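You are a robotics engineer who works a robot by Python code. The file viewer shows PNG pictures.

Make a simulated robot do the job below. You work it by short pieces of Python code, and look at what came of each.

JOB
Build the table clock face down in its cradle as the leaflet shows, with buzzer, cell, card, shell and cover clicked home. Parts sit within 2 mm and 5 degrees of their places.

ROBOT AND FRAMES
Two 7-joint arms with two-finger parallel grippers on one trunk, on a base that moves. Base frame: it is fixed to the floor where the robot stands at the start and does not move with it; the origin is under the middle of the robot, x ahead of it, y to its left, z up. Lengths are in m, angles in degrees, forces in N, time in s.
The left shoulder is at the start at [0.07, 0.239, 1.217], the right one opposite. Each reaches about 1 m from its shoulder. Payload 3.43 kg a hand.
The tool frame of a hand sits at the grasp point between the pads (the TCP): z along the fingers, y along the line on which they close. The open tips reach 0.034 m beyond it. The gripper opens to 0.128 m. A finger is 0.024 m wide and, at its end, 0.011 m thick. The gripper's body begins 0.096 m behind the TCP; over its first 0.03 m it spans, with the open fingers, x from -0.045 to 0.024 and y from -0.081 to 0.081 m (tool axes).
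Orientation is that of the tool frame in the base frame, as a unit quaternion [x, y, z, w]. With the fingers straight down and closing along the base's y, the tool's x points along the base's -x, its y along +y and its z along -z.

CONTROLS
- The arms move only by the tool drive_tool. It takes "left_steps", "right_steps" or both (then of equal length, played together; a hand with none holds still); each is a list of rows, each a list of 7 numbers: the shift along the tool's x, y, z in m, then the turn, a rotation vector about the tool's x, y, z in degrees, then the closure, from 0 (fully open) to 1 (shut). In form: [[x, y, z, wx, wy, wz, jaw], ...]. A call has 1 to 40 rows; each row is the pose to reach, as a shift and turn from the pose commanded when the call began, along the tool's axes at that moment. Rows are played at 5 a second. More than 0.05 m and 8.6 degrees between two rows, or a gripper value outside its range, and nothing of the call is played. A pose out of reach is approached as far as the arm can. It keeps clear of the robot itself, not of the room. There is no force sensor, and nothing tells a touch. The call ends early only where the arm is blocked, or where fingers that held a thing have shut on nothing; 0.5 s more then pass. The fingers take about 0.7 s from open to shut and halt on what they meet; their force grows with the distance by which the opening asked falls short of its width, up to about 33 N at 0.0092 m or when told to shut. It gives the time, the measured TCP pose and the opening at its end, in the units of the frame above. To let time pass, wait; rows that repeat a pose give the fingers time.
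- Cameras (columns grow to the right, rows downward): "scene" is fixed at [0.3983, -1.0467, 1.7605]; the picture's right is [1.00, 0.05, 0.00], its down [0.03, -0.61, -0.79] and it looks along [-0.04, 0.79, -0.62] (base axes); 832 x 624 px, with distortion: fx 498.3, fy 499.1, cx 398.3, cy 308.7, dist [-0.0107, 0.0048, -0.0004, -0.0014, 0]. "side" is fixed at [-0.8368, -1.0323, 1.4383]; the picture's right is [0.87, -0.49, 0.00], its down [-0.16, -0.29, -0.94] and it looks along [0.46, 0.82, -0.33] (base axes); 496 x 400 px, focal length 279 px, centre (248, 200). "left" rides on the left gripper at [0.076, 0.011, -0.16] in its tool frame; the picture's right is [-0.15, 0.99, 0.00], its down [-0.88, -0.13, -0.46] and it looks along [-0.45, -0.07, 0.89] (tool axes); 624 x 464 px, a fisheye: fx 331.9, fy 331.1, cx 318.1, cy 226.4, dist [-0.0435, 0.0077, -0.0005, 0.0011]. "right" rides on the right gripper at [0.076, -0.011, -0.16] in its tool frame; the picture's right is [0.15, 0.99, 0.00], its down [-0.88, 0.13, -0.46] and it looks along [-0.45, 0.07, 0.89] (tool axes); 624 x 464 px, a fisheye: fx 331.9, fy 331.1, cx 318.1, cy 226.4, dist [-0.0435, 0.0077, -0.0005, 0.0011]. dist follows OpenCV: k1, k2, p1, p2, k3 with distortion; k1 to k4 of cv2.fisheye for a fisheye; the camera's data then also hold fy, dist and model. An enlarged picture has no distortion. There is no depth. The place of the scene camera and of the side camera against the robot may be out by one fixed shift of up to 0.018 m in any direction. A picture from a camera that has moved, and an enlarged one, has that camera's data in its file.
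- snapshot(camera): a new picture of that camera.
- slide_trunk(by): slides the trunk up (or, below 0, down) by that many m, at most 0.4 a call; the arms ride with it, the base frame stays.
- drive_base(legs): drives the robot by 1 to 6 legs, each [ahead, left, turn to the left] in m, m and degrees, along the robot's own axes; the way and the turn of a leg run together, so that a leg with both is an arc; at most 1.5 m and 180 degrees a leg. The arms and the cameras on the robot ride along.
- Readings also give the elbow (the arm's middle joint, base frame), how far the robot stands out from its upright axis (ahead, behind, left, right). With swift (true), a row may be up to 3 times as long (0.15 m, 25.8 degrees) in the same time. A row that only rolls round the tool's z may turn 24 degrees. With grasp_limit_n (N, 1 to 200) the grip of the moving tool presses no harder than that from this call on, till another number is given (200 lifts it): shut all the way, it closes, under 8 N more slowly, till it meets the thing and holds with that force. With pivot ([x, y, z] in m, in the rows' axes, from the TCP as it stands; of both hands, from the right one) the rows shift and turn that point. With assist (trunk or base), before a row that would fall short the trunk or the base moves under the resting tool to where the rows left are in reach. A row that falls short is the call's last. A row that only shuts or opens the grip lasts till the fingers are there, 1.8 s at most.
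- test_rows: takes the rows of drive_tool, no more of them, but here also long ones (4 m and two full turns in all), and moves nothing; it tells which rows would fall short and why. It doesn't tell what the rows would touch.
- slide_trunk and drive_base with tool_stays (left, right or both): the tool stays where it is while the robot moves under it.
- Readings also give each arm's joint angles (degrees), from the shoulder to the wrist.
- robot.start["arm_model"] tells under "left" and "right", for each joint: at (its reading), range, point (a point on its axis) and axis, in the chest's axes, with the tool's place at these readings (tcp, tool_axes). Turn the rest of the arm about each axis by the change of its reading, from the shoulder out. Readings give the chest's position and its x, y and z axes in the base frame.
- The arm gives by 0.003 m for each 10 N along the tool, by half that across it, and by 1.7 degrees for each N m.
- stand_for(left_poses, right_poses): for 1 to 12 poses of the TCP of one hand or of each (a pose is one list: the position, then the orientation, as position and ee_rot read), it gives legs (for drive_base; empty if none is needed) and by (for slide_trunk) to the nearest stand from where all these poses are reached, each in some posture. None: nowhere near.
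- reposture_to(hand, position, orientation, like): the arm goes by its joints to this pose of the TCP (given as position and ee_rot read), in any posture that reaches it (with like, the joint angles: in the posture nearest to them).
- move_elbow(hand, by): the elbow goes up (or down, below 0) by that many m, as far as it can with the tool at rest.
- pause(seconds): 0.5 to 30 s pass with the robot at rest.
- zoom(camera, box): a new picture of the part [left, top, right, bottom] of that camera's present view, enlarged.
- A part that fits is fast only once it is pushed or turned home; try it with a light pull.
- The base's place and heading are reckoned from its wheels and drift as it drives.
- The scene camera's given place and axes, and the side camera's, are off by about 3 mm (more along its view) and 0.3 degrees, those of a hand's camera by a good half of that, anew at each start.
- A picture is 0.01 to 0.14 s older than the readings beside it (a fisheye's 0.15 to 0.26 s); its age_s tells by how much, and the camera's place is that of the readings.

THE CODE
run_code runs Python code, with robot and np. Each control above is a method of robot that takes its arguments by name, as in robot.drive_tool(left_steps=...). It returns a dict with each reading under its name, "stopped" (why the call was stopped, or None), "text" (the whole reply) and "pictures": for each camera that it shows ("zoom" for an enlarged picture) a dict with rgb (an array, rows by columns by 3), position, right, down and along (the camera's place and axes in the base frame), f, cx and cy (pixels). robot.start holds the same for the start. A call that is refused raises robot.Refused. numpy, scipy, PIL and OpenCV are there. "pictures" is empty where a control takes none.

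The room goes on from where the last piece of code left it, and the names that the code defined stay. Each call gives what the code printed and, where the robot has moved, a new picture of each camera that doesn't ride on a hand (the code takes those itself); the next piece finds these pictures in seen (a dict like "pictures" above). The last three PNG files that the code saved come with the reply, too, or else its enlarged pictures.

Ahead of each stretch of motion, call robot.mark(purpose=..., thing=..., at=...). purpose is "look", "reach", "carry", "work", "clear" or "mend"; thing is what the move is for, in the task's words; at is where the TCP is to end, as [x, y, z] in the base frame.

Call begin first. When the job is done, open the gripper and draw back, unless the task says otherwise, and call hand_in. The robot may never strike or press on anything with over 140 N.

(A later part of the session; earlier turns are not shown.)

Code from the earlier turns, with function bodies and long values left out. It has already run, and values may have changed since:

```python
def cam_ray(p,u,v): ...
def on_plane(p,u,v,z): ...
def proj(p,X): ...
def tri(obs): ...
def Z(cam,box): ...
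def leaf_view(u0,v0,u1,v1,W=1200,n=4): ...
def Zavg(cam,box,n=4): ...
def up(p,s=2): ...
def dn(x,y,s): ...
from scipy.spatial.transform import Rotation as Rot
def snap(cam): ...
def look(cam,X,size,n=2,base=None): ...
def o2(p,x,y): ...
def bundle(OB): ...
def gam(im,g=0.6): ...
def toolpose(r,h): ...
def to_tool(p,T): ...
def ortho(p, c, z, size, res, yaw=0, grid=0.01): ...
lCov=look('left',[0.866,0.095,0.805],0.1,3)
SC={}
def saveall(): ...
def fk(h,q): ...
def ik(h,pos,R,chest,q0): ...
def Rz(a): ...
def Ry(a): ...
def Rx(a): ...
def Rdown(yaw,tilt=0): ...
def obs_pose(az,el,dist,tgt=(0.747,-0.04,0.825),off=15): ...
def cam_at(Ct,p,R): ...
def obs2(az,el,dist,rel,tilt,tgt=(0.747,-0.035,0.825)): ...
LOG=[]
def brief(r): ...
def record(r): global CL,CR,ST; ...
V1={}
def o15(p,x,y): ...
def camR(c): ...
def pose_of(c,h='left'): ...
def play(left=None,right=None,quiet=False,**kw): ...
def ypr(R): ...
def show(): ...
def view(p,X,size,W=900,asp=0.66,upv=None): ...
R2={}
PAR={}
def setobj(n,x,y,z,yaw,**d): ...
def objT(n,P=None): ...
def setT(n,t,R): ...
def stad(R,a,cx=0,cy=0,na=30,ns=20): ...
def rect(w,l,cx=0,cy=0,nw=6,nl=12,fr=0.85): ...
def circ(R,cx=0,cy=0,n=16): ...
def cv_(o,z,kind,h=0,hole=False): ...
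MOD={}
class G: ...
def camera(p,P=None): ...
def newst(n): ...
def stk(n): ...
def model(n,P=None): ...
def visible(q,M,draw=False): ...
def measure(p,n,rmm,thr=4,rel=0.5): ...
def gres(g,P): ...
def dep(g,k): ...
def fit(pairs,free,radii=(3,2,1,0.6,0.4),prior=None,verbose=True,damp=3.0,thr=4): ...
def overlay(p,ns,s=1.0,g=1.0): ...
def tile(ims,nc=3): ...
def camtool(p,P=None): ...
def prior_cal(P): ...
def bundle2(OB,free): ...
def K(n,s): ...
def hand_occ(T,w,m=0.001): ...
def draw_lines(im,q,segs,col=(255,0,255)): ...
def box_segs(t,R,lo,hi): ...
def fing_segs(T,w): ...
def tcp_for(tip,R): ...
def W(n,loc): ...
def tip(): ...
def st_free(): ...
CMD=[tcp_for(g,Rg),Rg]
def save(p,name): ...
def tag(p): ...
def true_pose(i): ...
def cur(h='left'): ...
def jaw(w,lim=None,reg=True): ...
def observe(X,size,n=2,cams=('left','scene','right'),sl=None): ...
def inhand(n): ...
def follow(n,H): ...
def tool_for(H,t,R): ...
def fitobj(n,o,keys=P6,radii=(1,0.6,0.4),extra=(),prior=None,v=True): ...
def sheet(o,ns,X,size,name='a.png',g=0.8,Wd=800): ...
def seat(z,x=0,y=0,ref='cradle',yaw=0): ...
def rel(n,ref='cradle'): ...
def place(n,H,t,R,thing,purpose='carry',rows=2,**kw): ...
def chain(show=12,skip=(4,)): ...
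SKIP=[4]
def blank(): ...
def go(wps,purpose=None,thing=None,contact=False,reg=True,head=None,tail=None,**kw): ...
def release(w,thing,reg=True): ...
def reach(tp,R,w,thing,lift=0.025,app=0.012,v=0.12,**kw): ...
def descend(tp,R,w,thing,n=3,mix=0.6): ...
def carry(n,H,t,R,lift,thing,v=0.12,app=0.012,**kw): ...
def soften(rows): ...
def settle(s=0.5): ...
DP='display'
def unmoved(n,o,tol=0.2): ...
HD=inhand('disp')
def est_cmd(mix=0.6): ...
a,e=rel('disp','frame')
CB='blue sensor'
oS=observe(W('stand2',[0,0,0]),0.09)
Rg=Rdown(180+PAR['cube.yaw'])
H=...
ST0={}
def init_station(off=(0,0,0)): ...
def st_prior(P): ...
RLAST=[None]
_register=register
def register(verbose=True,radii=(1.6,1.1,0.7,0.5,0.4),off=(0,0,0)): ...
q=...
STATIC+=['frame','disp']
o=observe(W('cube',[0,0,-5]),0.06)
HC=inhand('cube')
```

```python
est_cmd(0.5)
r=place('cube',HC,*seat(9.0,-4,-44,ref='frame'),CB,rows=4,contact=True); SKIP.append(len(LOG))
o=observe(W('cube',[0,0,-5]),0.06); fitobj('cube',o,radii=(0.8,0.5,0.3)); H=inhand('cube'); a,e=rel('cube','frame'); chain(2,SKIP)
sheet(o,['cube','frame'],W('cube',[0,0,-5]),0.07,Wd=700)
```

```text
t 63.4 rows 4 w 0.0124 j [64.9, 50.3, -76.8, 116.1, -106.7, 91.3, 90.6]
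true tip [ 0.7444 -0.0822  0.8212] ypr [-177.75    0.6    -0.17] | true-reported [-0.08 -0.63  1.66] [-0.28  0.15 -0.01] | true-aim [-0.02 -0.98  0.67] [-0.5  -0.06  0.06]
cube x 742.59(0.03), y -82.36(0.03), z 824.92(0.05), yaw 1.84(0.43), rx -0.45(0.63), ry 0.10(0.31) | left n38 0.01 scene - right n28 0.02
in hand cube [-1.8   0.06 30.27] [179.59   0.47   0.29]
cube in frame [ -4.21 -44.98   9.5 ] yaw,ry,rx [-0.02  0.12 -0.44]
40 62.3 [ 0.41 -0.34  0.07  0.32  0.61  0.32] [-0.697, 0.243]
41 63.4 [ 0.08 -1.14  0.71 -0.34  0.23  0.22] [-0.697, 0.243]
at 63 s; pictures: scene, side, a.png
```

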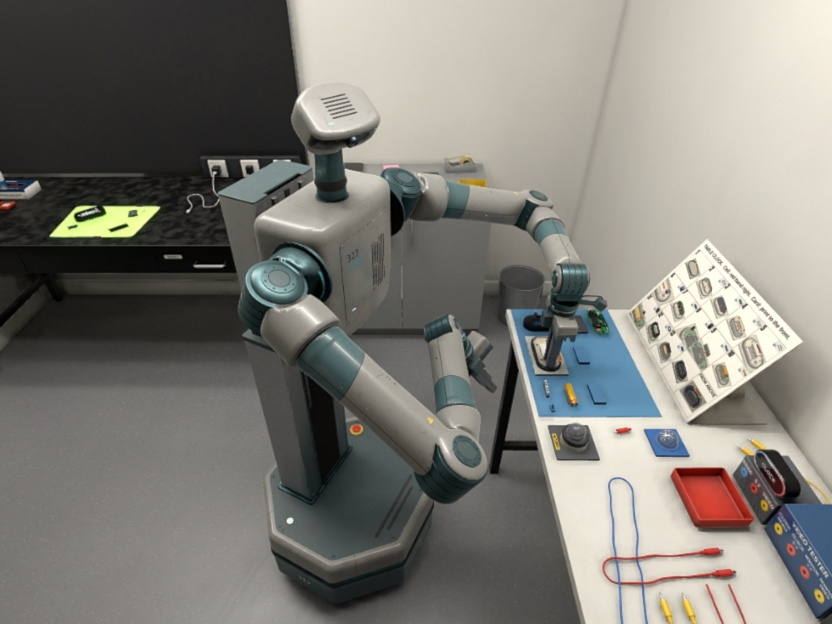

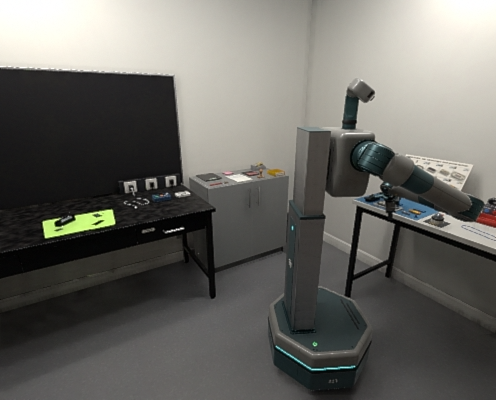

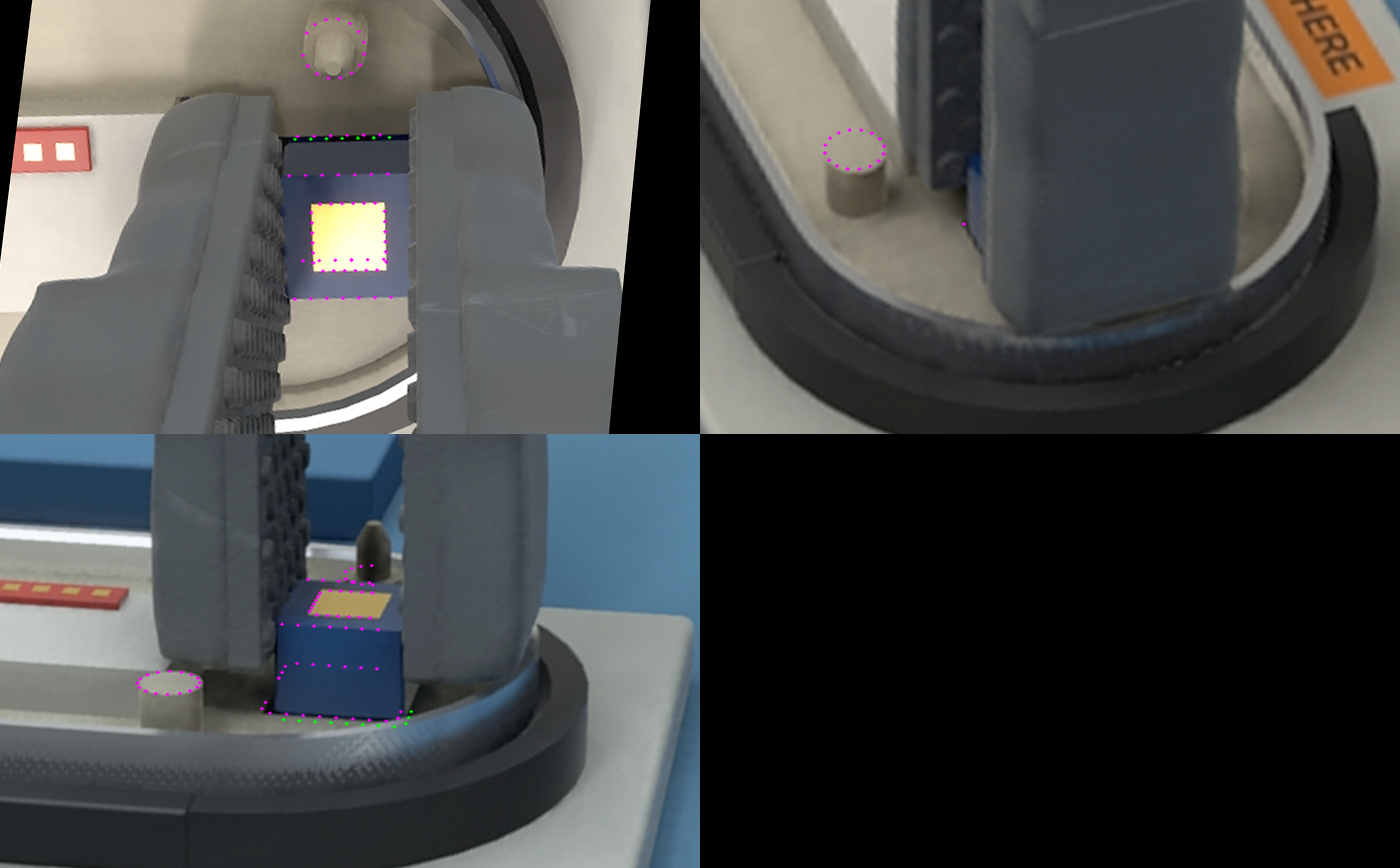

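```python
def nudge(d,thing,purpose='carry',n=2,**kw):
    Rc=objT('cradle')[1]; r=go([(CMD[0]+Rc@np.array(d,float)/1e3,CMD[1],None)],purpose,thing,contact=True,n=n,**kw); SKIP.append(len(LOG)); return r
nudge([0.1,0.7,-0.4],CB); follow('cube',HC); a,e=rel('cube','frame')
if abs(a[0]+4)<0.6 and abs(a[1]+44)<0.6 and a[2]<9.5:
    release(0.019,CB); SKIP.append(len(LOG)); setT('cube',*seat(6,-4,-44,ref='frame'))
o=observe(W('cube',[0,0,-5]),0.06); fitobj('cube',o,radii=(0.8,0.5,0.3)); a,e=rel('cube','frame'); chain(2,SKIP)
sheet(o,['cube'],W('cube',[0,0,-5]),0.07,Wd=600)
```

```text
t 64.1 rows 2 w 0.0124 j [64.9, 50.4, -76.8, 116.1, -106.7, 91.4, 90.6]
true tip [ 0.7446 -0.082   0.8204] ypr [-177.73    0.64    0.4 ] | true-reported [-1.01 -1.07 -0.2 ] [ 0.15  0.17 -0.06] | true-aim [ 0.11 -1.43  0.26] [ 0.07 -0.02  0.08]
cube in frame [ -3.84 -44.74   8.86] yaw,ry,rx [ 0.08 -0.02  0.07]
cube x 742.94(0.03), y -82.17(0.04), z 824.40(0.05), yaw 2.20(0.44), rx -0.33(0.67), ry 0.09(0.32) | left n36 0.01 scene - right n35 0.02
cube in frame [ -3.85 -44.8    8.98] yaw,ry,rx [ 0.34  0.1  -0.32]
41 63.4 [ 0.08 -1.14  0.71 -0.34  0.23  0.22] [-0.697, 0.243]
42 64.1 [ 0.21 -1.59  0.3   0.23  0.29  0.24] [-0.697, 0.243]
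at 64 s; pictures: scene, side, a.png
```

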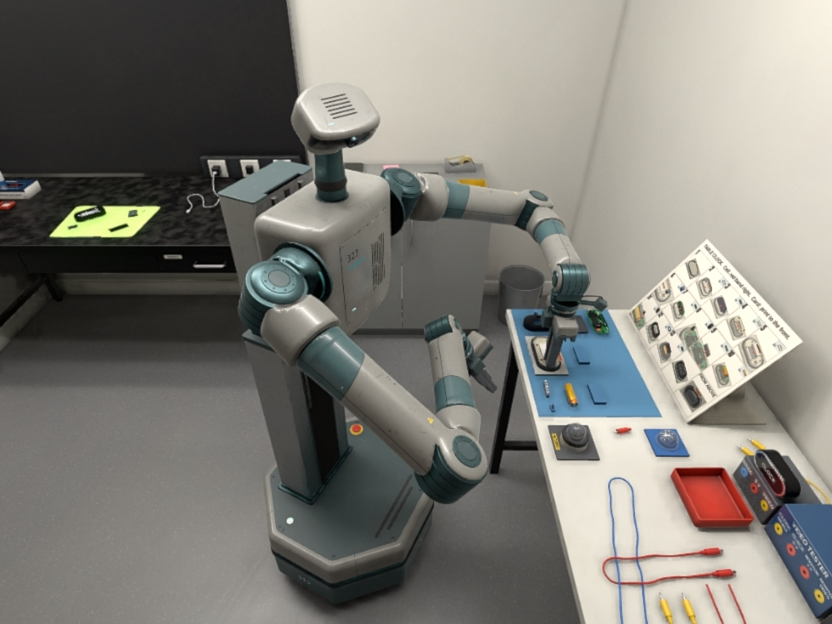

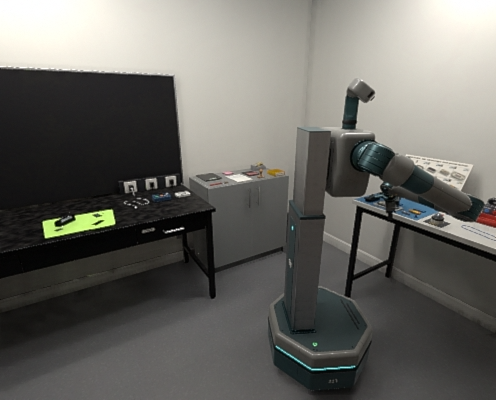

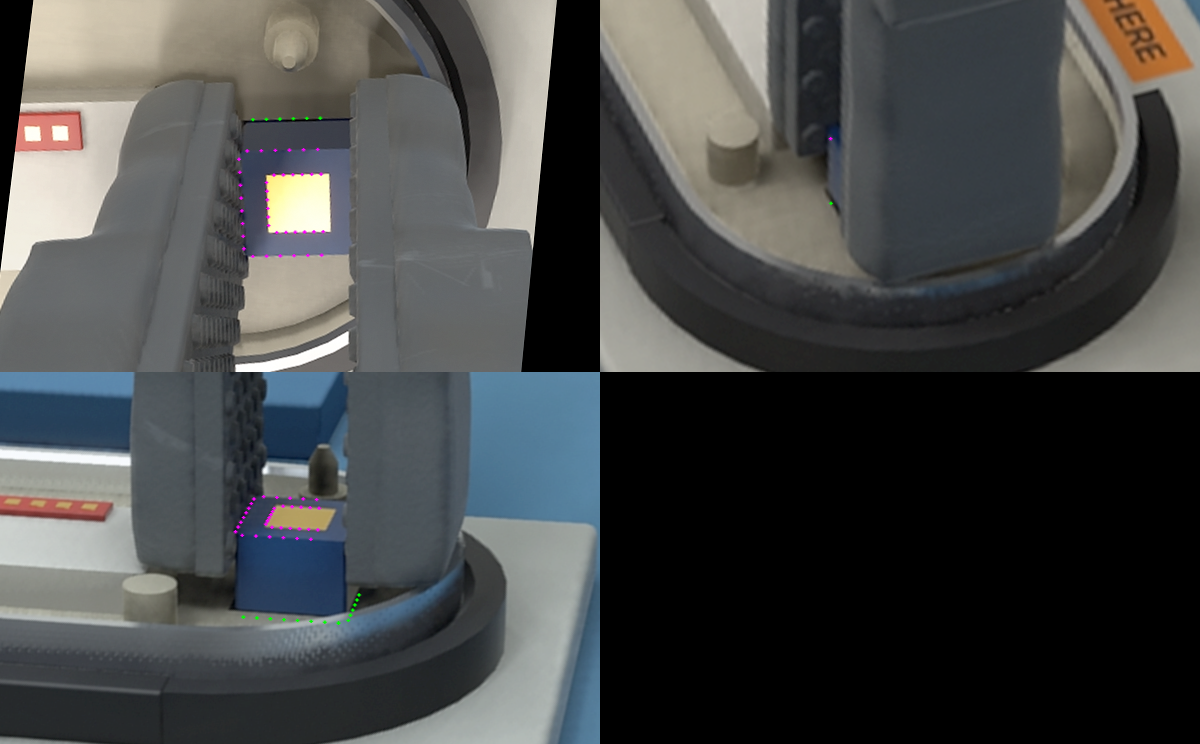

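```python
STATIC.remove('frame'); STATIC.remove('disp'); register(False)
oF=observe(W('frame',[0,0,0]),0.13); fitobj('frame',oF,'x y yaw',radii=(0.8,0.5,0.3)); rel('frame'); fitobj('cube',o,radii=(0.5,0.3)); a,e=rel('cube','frame')
if abs(a[0]+4)<0.8 and abs(a[1]+44)<0.85:
    release(0.019,CB); SKIP.append(len(LOG)); setT('cube',*seat(6,-4,-44,ref='frame'))
o=observe(W('cube',[0,0,-5]),0.06); fitobj('cube',o,radii=(0.8,0.5,0.3)); a,e=rel('cube','frame'); chain(2,SKIP)
sheet(o,['cube'],W('cube',[0,0,-5]),0.07,Wd=600)
```

```text
true tip [ 0.7446 -0.082   0.8204] ypr [-177.75    0.73    0.39] | true-reported [-0.95 -1.06 -0.18] [ 0.14  0.27 -0.08] | true-aim [ 0.17 -1.42  0.28] [0.07 0.08 0.07]
frame x 745.37(0.04), y -37.88(0.04), yaw 1.69(0.06) | left n51 0.08 scene n32 0.06 right n65 0.14
frame in cradle [ 0.91 -0.57  7.58] yaw,ry,rx [-0.43  0.   -0.  ]
cube x 742.99(0.03), y -82.16(0.04), z 824.38(0.05), yaw 2.20(0.44), rx -0.34(0.67), ry 0.12(0.32) | left n36 0.01 scene - right n35 0.02
cube in frame [ -3.68 -44.2    8.96] yaw,ry,rx [ 0.51  0.13 -0.33]
t 64.6 w 0.0184
true tip [ 0.7449 -0.0806  0.8204] ypr [-177.76    0.81    0.38] | true-reported [-0.82 -0.14 -0.14] [ 0.15  0.26 -0.09] | true-aim [ 0.45 -0.06  0.33] [0.05 0.15 0.05]
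cube x 742.82(0.03), y -81.30(0.03), z 821.18(0.04), yaw 2.13(0.27), rx -0.10(0.39), ry -0.14(0.25) | left n48 0.01 scene n4 0.05 right n50 0.02
cube in frame [ -3.83 -43.34   5.76] yaw,ry,rx [ 0.44 -0.14 -0.1 ]
42 64.1 [ 0.28 -1.59  0.33  0.23  0.36  0.22] [-0.697, 0.243]
43 64.6 [ 0.55 -0.22  0.37  0.21  0.43  0.21] [-0.697, 0.243]
at 65 s; pictures: scene, side, a.png
```

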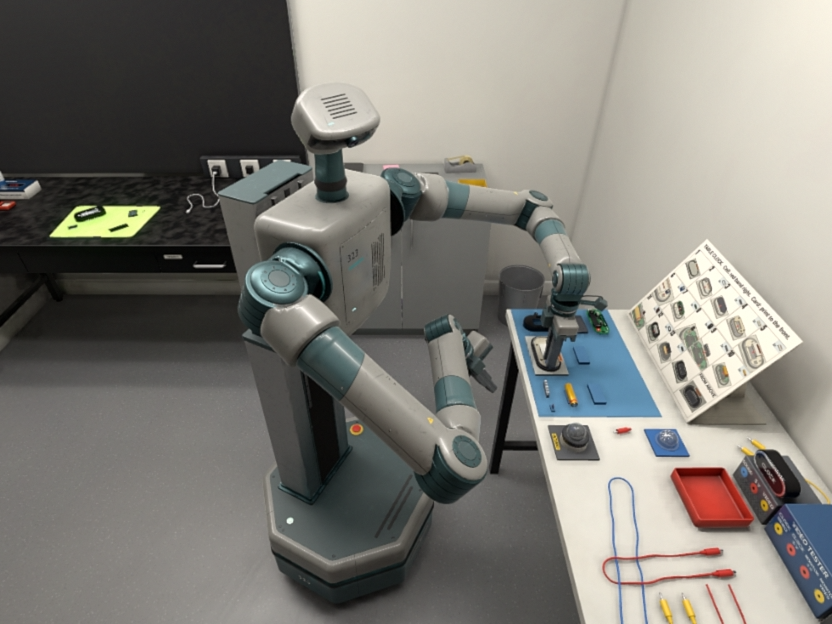

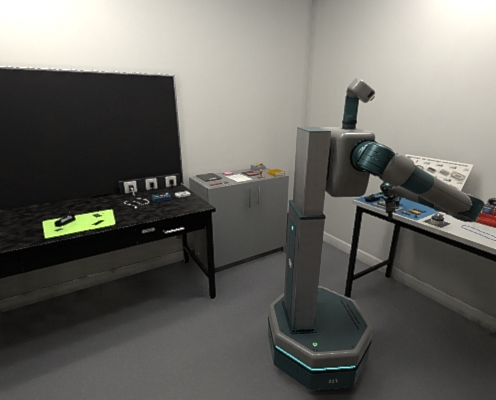

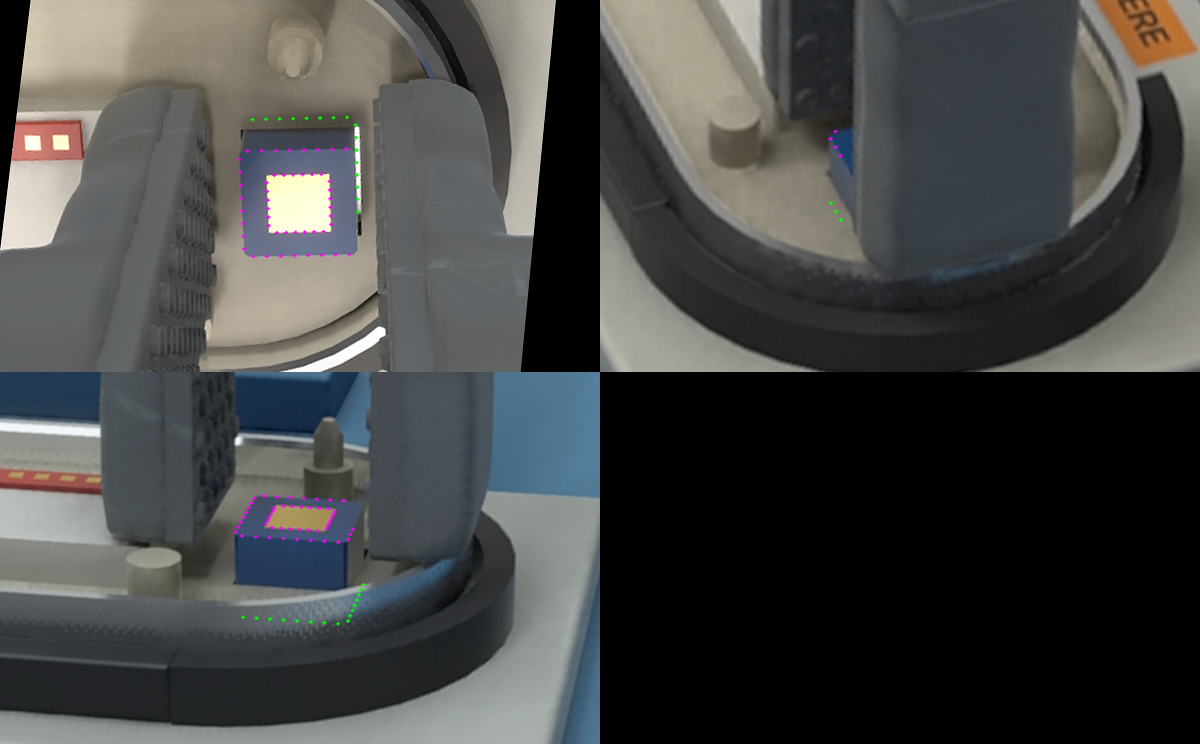

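```python
BD='circuit board'
MOD['cover']=lambda g:[cv_(rect(g.w,g.l,0,0,10,24,0.75),-0.8,2),cv_(rect(g.w,g.l,0,0,10,24,0.85),-g.H,9,g.H)]
setobj('cover',865,95,809.5,2.1,w=31.5,l=77,H=7)
fit([(p,'cover') for p in (V1['cover'],lCov,SC['cover'],R2['board'])],K('cover','x y z yaw w l'),radii=(3,2,1,0.6))
Rg=Rdown(90+PAR['board.yaw'])
r=reach(W('board',[0,0,8]),Rg,0.057,BD,lift=0.03); SKIP.append(len(LOG))
o=observe(W('frame',[0,0,0]),0.13); fitobj('frame',o,'x y z yaw',radii=(1,0.6,0.4)); rel('frame'); fitobj('bezel',o,'x y yaw',radii=(0.7,0.5,0.4)); rel('bezel'); fitobj('disp',o,radii=(0.7,0.5,0.4)); rel('disp'); fitobj('cube',o,radii=(0.7,0.5,0.4)); rel('cube')
o=observe(W('board',[0,0,3]),0.13); print(unmoved('board',o))
oc=observe(W('cover',[0,0,0]),0.1); sheet(oc,['cover'],W('cover',[0,0,0]),0.11,'b.png',Wd=600)
chain(1,SKIP); sheet(o,['board'],W('board',[0,0,3]),0.14,Wd=900)
```

```text
L1/cover n30 0.35 | L0/cover n24 0.03 | scene/cover n30 0.02 | right/cover n32 0.05
cover.x 867.94(1.34), cover.y 92.97(1.34), cover.z 810.95(0.05), cover.yaw 3.34(0.10), cover.w 32.91(2.68), cover.l 75.90(2.68)
t 68.9 rows 19 w 0.0555 j [69.7, 63.0, -79.2, 85.2, -98.4, 81.6, -41.4]
true tip [0.9257 0.1115 0.8182] ypr [92.1   0.21 -0.32] | true-reported [-1.1  -0.87 -0.09] [-0.08  0.13 -0.04] | true-aim [ 0.76  0.13 -0.25] [-0.32  0.21 -0.05]
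frame x 745.32(0.05), y -37.22(0.04), z 815.46(0.04), yaw 1.99(0.05) | left n74 0.06 scene n76 0.05 right n85 0.06
frame in cradle [0.88 0.09 7.62] yaw,ry,rx [-0.13  0.   -0.  ]
bezel x 744.84(0.03), y -37.63(0.04), yaw 1.85(0.05) | left n92 0.05 scene n121 0.06 right n97 0.06
bezel in cradle [ 0.39 -0.31 11.98] yaw,ry,rx [-0.27  0.   -0.  ]
disp x 742.17(0.05), y -36.85(0.05), z 820.33(0.04), yaw 1.89(0.11), rx -0.01(0.07), ry -0.09(0.14) | left n65 0.04 scene n39 0.02 right n64 0.02
disp in cradle [-2.25  0.57 12.49] yaw,ry,rx [-0.23 -0.09 -0.01]
cube x 742.77(0.05), y -81.17(0.05), z 821.35(0.05), yaw 2.11(0.33), rx -0.08(0.29), ry 0.01(0.26) | left n56 0.01 scene n56 0.04 right n56 0.04
cube in cradle [ -3.29 -43.74  13.51] yaw,ry,rx [-0.01  0.01 -0.08]
check board 0.09 77 92
True
44 68.9 [ 0.6   0.25 -0.31 -0.28  0.33  0.01] [-0.697, 0.243]
at 69 s; pictures: scene, side, b.png, a.png
```

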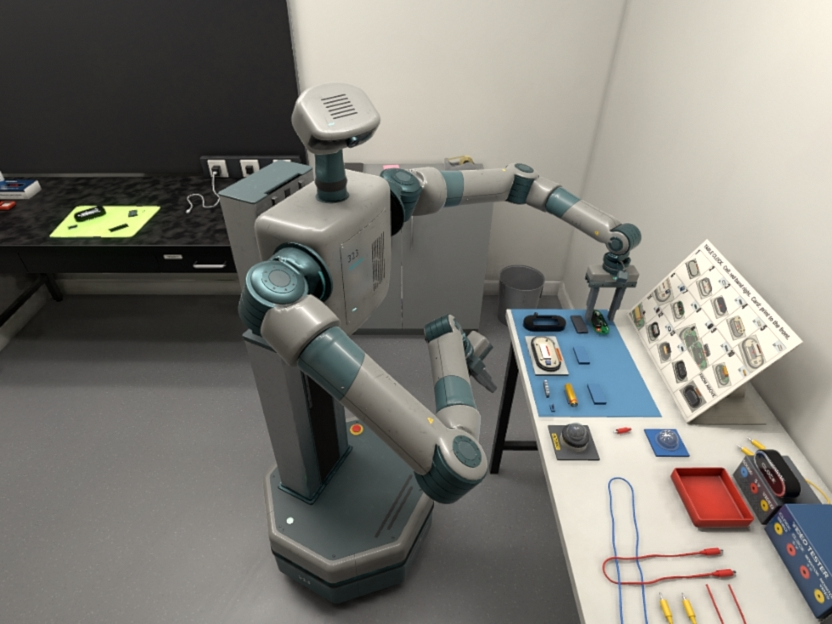

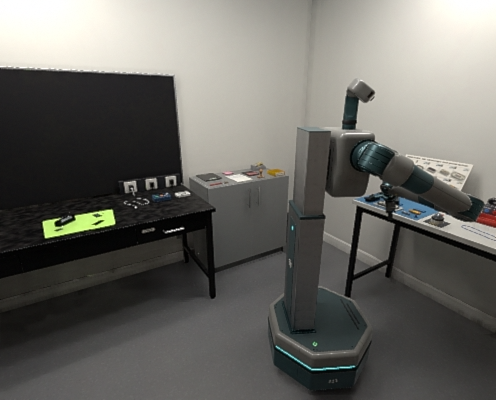

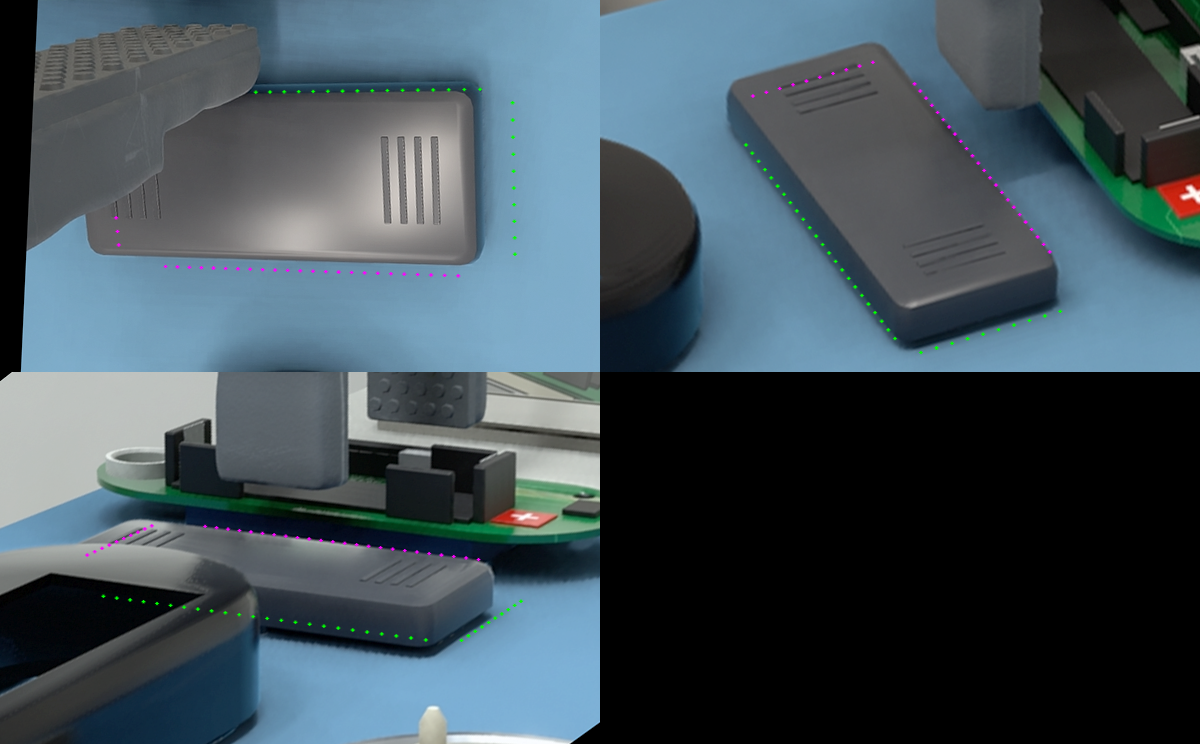

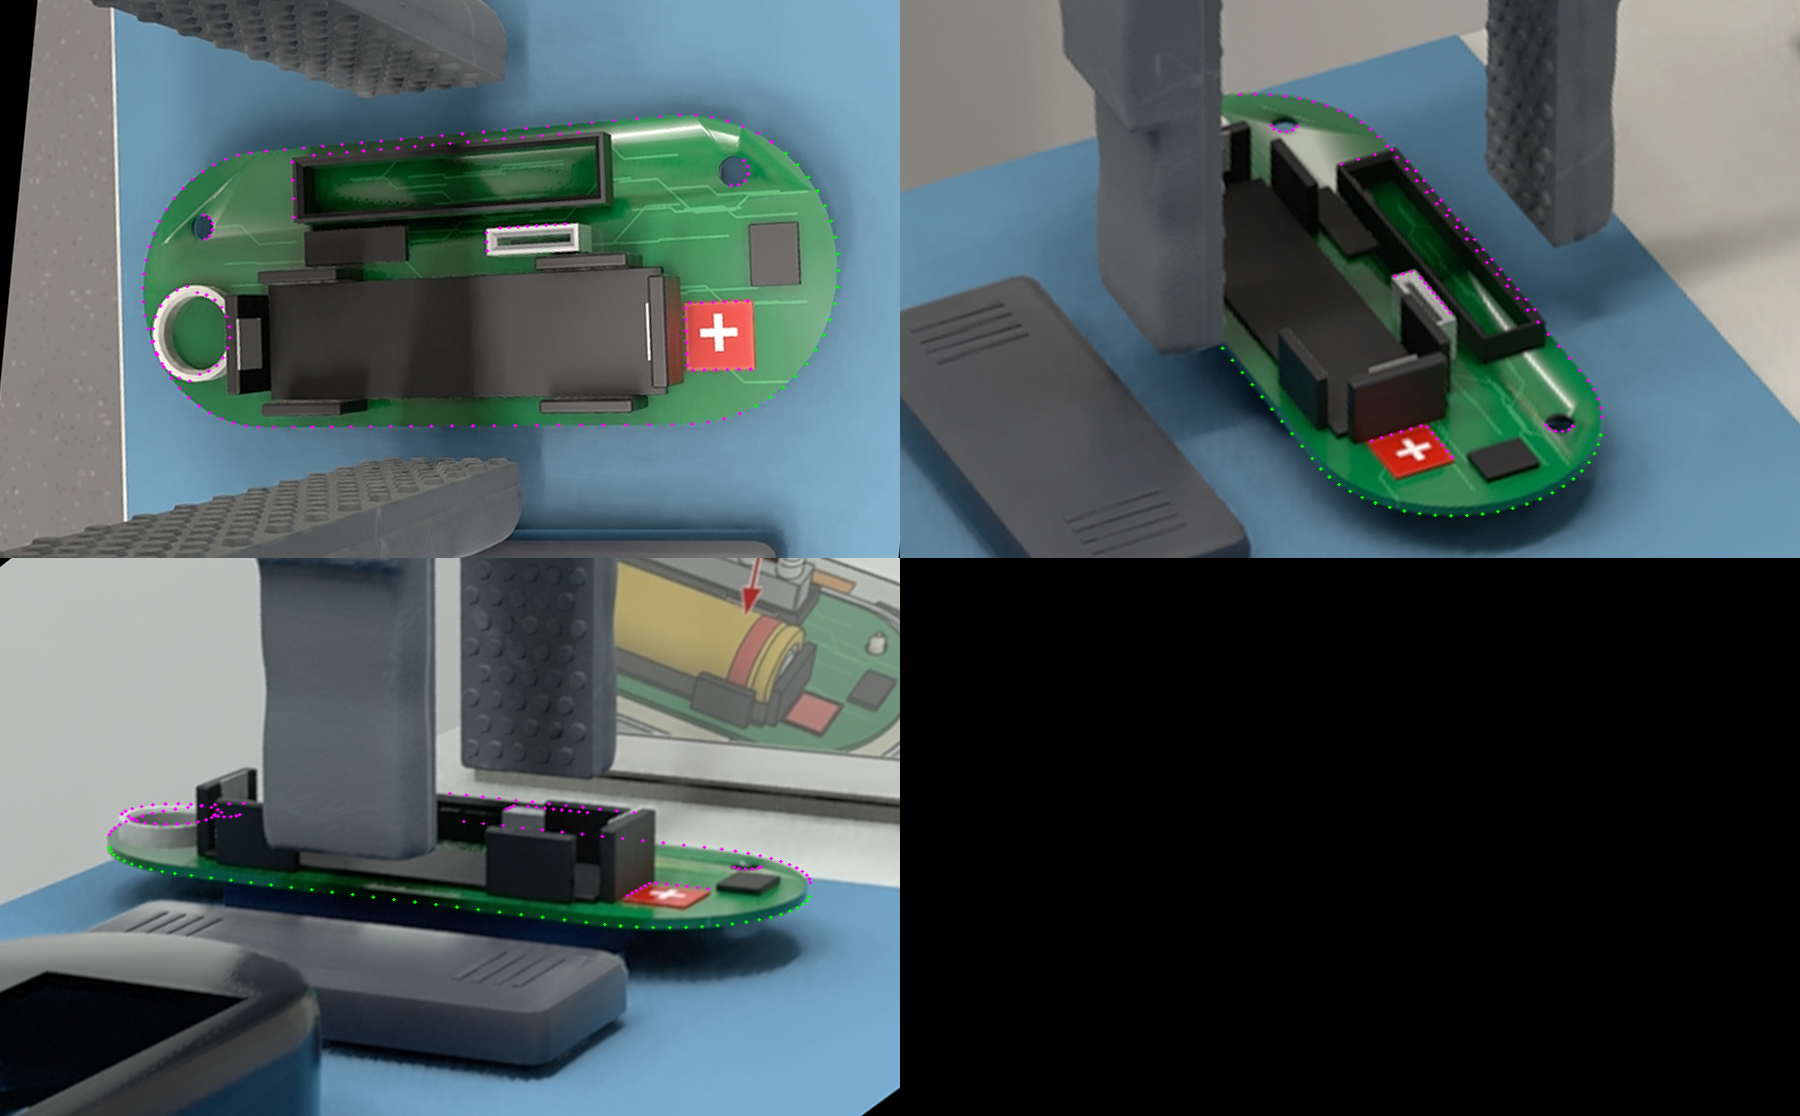

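```python
oBd=o; oCv=oc
B1=tag(look('left',W('board',[3,-20,6]),0.05,3,CL)); B2=tag(look('left',W('board',[0,35,6]),0.05,3,CL))
yb=PAR['board.yaw']; zb=PAR['board.z']/1e3
ims=[gam(ortho(B1,W('board',[10,-20,0]),zb+0.0075,(0.024,0.03),0.000033,yb,0.005),0.7),gam(ortho(B1,W('board',[-10,-25,0]),zb+0.012,(0.024,0.03),0.000033,yb,0.005),0.7),
gam(ortho(B2,W('board',[-7,46,0]),zb+0.0035,(0.024,0.03),0.000033,yb,0.005),0.9),gam(ortho(B1,W('board',[15,-20,0]),zb+0.005,(0.024,0.03),0.000033,yb,0.005),0.6)]
save(tile(ims,2),'b.png')
r=descend(W('board',[0,0,-2.4]),Rg,0.052,BD,mix=1); SKIP.append(len(LOG)); H=inhand('board')
o=observe(W('board',[0,0,3]),0.13)
if unmoved('board',o) and H[0][2]<0.0325:
    STATIC.remove('board'); jaw(0,9); o=observe(W('board',[0,0,3]),0.13); fitobj('board',o,radii=(1.5,1,0.6,0.4)); HBd=inhand('board')
chain(2,SKIP); sheet(o,['board'],W('board',[0,0,3]),0.14,Wd=600)
```

```text
t 69.8 rows 3 w 0.0522 j [69.0, 62.6, -79.6, 84.9, -99.0, 81.0, -41.2]
true tip [0.9253 0.1115 0.8084] ypr [92.14  0.27  0.24] | true-reported [-0.47 -1.69  1.08] [0.1  0.05 0.08] | true-aim [0.31 0.09 0.42] [ 0.24  0.27 -0.  ]
in hand board [ 0.07  0.32 32.02] [-90.     0.25  -0.26]
check board 0.1 78 92
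t 70.8 w 0.0456
true tip [0.925 0.112 0.807] ypr [92.13  0.11  0.08] | true-reported [-0.32 -1.55 -0.52] [ 0.02 -0.11 -0.01] | true-aim [ 0.06  0.57 -0.99] [ 0.08  0.11 -0.02]
board x 925.06(0.05), y 111.45(0.08), z 811.00(0.08), yaw 2.13(0.04), rx -0.02(0.04), ry -0.40(0.12) | left n141 0.04 scene n73 0.09 right n82 0.10
in hand board [ 0.27  0.06 30.2 ] [-89.98   0.24  -0.49]
45 69.8 [ 0.16  0.06  0.51  0.23  0.25 -0.  ] [-0.697, 0.243]
46 70.8 [-0.01  0.31 -0.72  0.2   0.07 -0.03] [-0.697, 0.243]
at 71 s; pictures: scene, side, b.png, a.png
```

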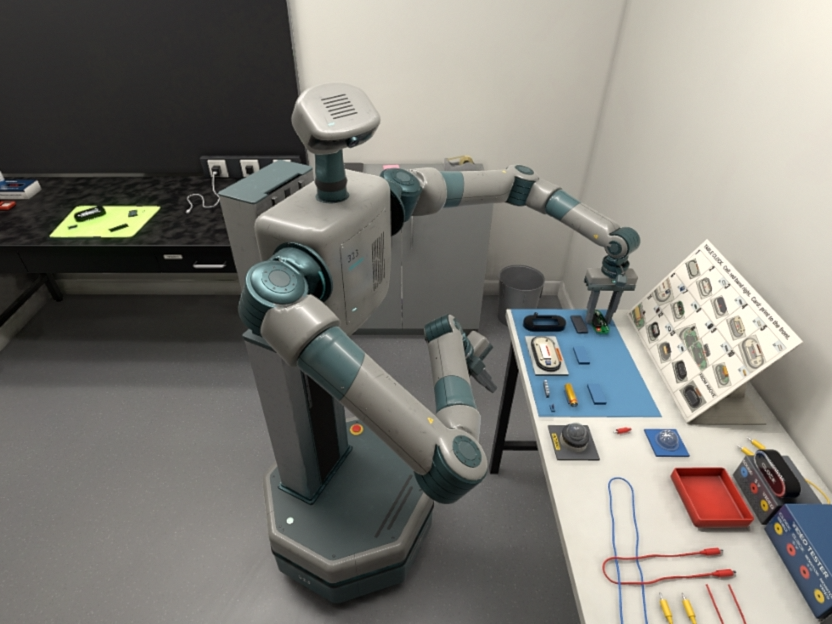

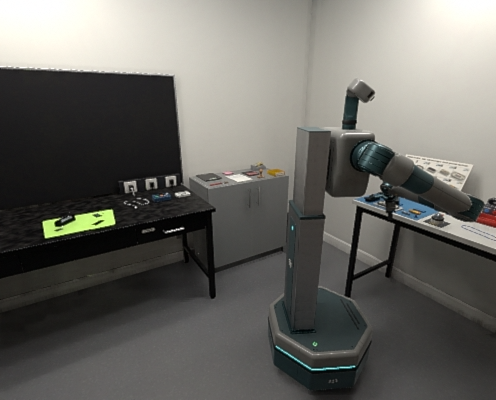

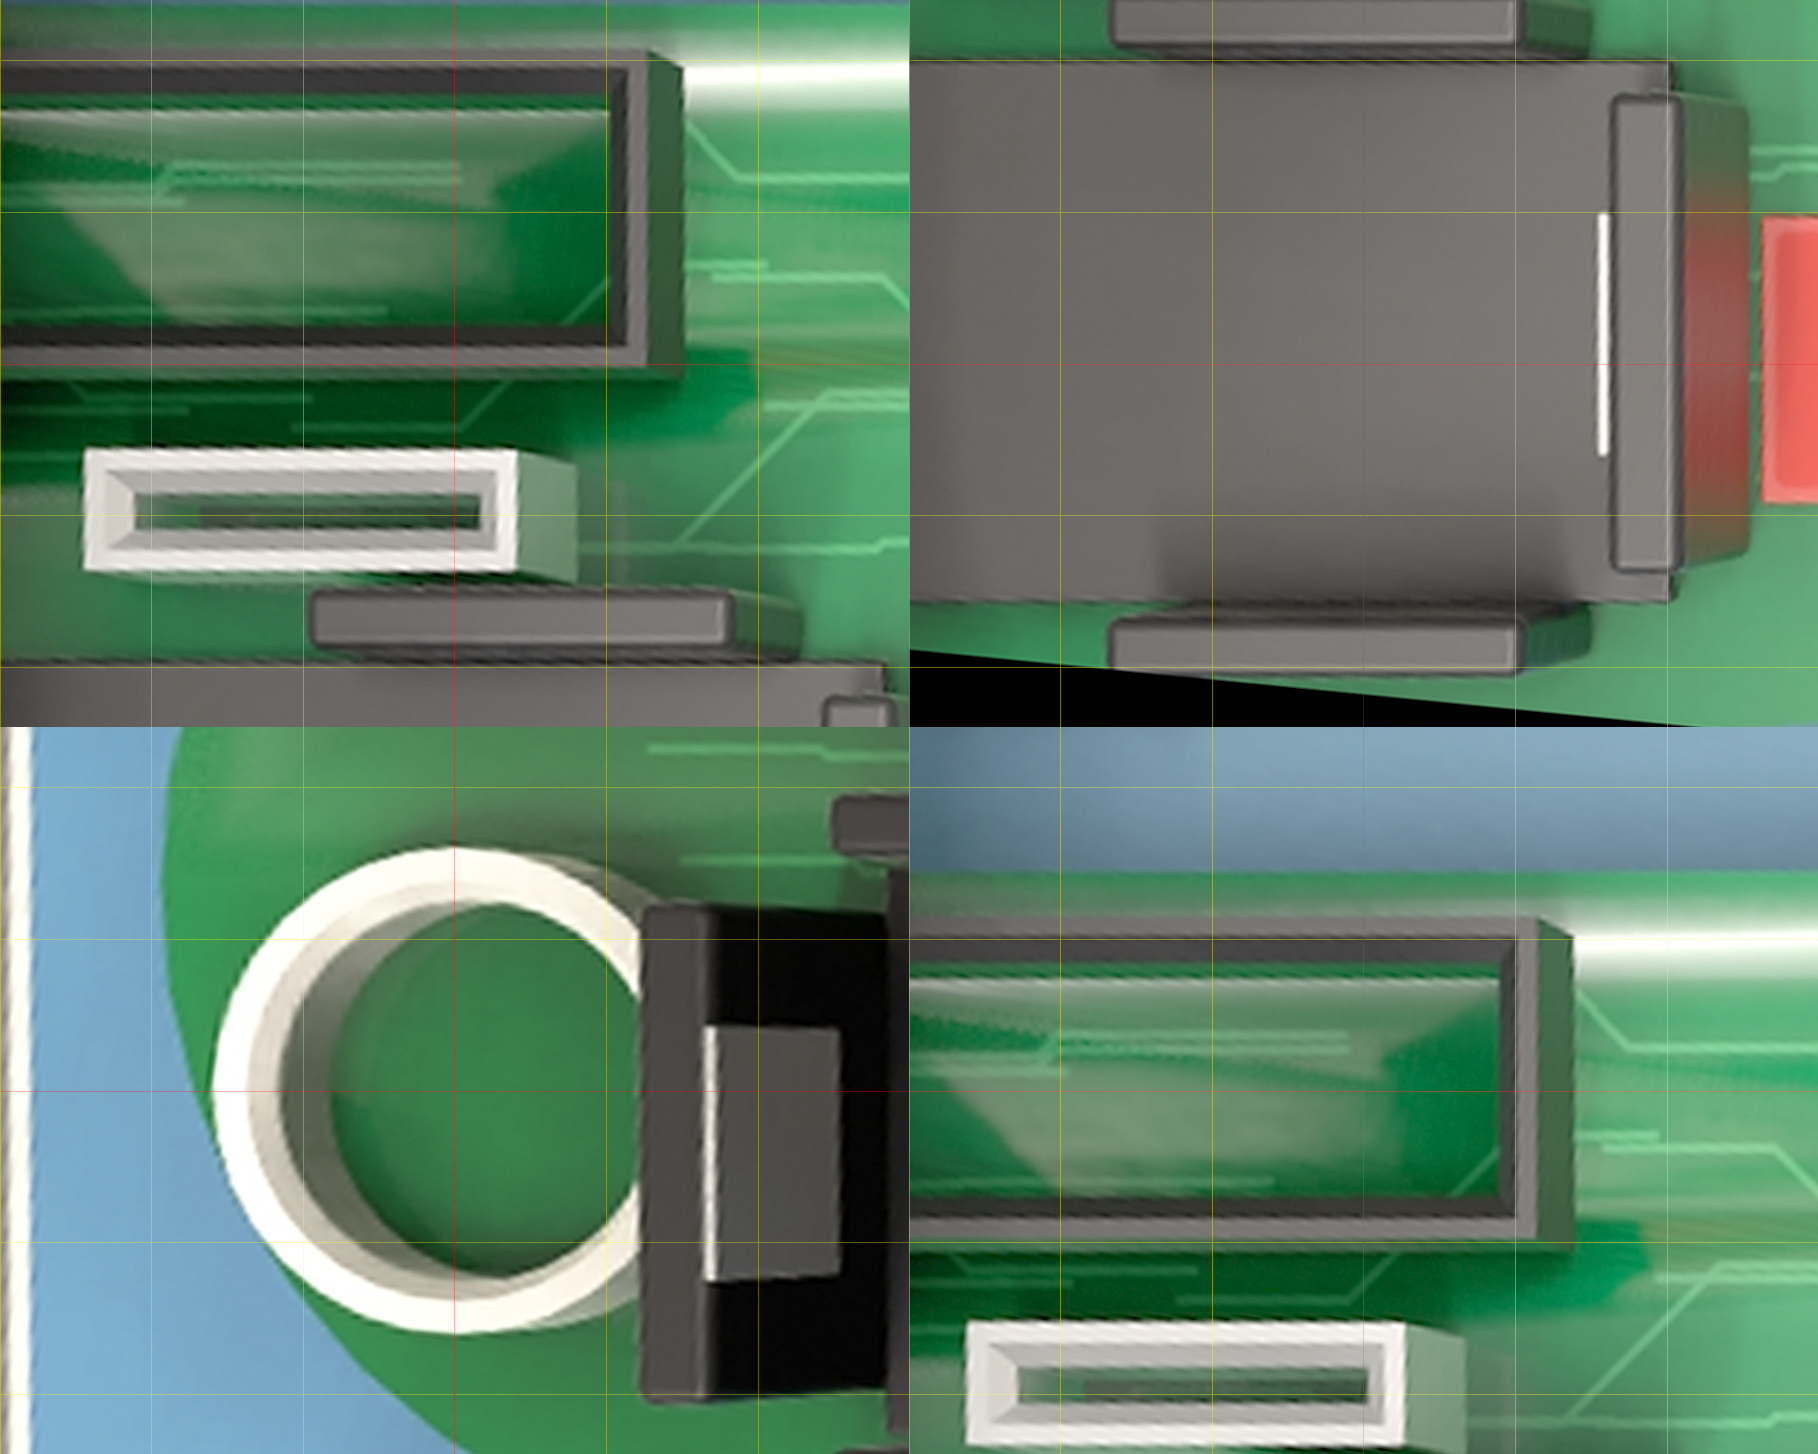

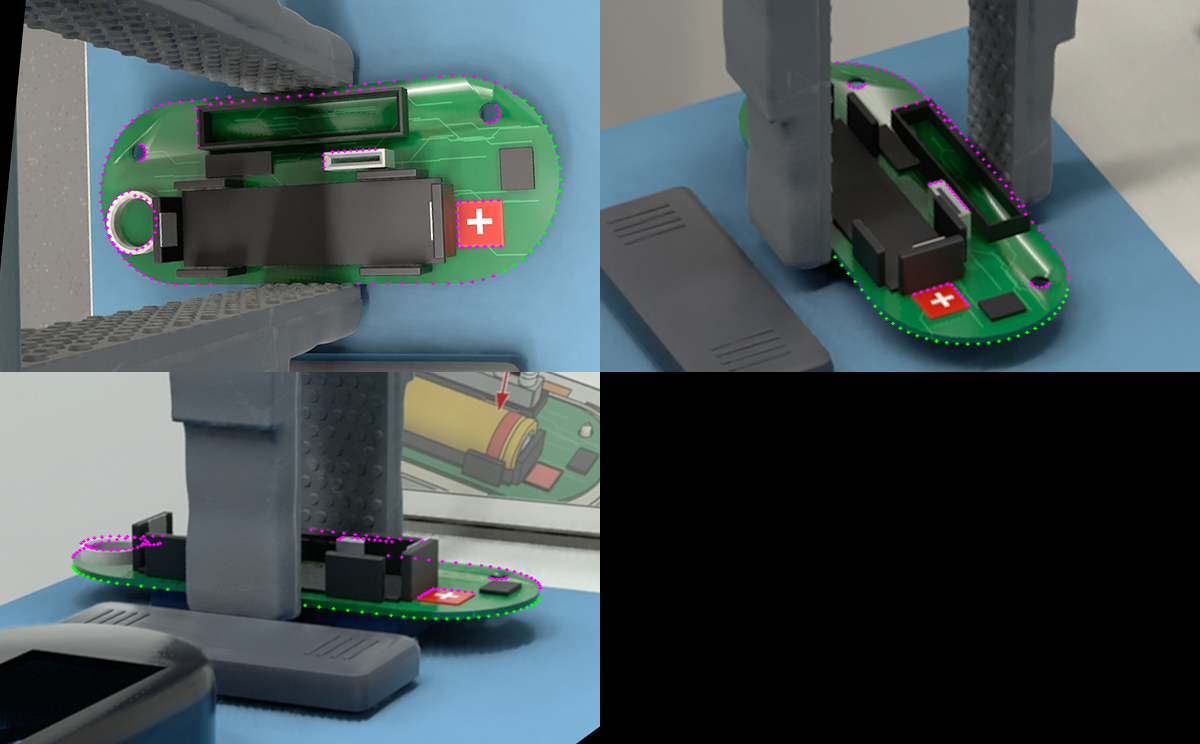

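```python
MOD['board']=lambda g:[cv_(stad(g.R,g.a),0,2),cv_(stad(g.R,g.a),-g.H,9,g.H),cv_(circ(g.hr,g.h1x,g.h1y,12),0,2,0,True),cv_(circ(g.hr,g.h2x,g.h2y,12),0,2,0,True),cv_(rect(g.ps,g.ps,g.px,g.py,6,6),g.pz,2),
  cv_(rect(g.kw,g.kl,g.kx,g.ky,4,16),g.kz,2),cv_(rect(g.sw,g.sl,g.sx,g.sy,3,8,0.7),g.sz,1,7.5),cv_(circ(g.ro,g.bx,g.by,24),g.bz,2)]
PAR.update({'board.kx':15.5,'board.kw':10.6,'board.kl':51.6,'board.sx':5.2,'board.sw':4.1,'board.sl':14.3,'board.R':23})
STATIC+=['disp','cube','frame']
HBd=(HBd[0],HBd[1]); XO=STATIC[:]
for n in ('disp','cube','frame'): STATIC.remove(n)
r=carry('board',HBd,*seat(14.8,0,0,ref='frame'),0.035,BD,app=0.014,reg=False); SKIP.append(len(LOG)); settle(); follow('board',HBd)
o=observe(W('board',[0,0,0]),0.14); fitobj('board',o,radii=(0.8,0.5,0.3)); HBd=inhand('board'); rel('board','frame'); chain(2,SKIP)
sheet(o,['board'],W('board',[0,0,0]),0.15)
```

```text
t 74.4 rows 16 w 0.0456 j [68.2, 56.9, -80.9, 118.9, -104.4, 87.7, -2.0]
t 74.9 w 0.0456
true tip [ 0.7456 -0.0377  0.8266] ypr [92.12  0.58  0.08] | true-reported [-0.64  0.36  0.14] [-0.11 -0.09 -0.  ] | true-aim [ 0.27 -0.75  0.15] [-0.14  0.08  0.15]
board x 745.65(0.03), y -37.90(0.05), z 830.19(0.05), yaw 2.15(0.04), rx -0.02(0.04), ry 0.07(0.14) | left n135 0.04 scene n91 0.05 right n89 0.09
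in hand board [ 0.21  0.   30.43] [-89.97   0.13  -0.52]
board in frame [ 0.3  -0.69 14.73] yaw,ry,rx [ 0.16  0.07 -0.02]
47 74.4 [ 0.66 -1.12 -0.08  0.03  0.18  0.12] [-0.697, 0.243]
48 74.9 [ 0.13 -0.63 -0.05 -0.08  0.1   0.13] [-0.697, 0.243]
at 75 s; pictures: scene, side, a.png
```

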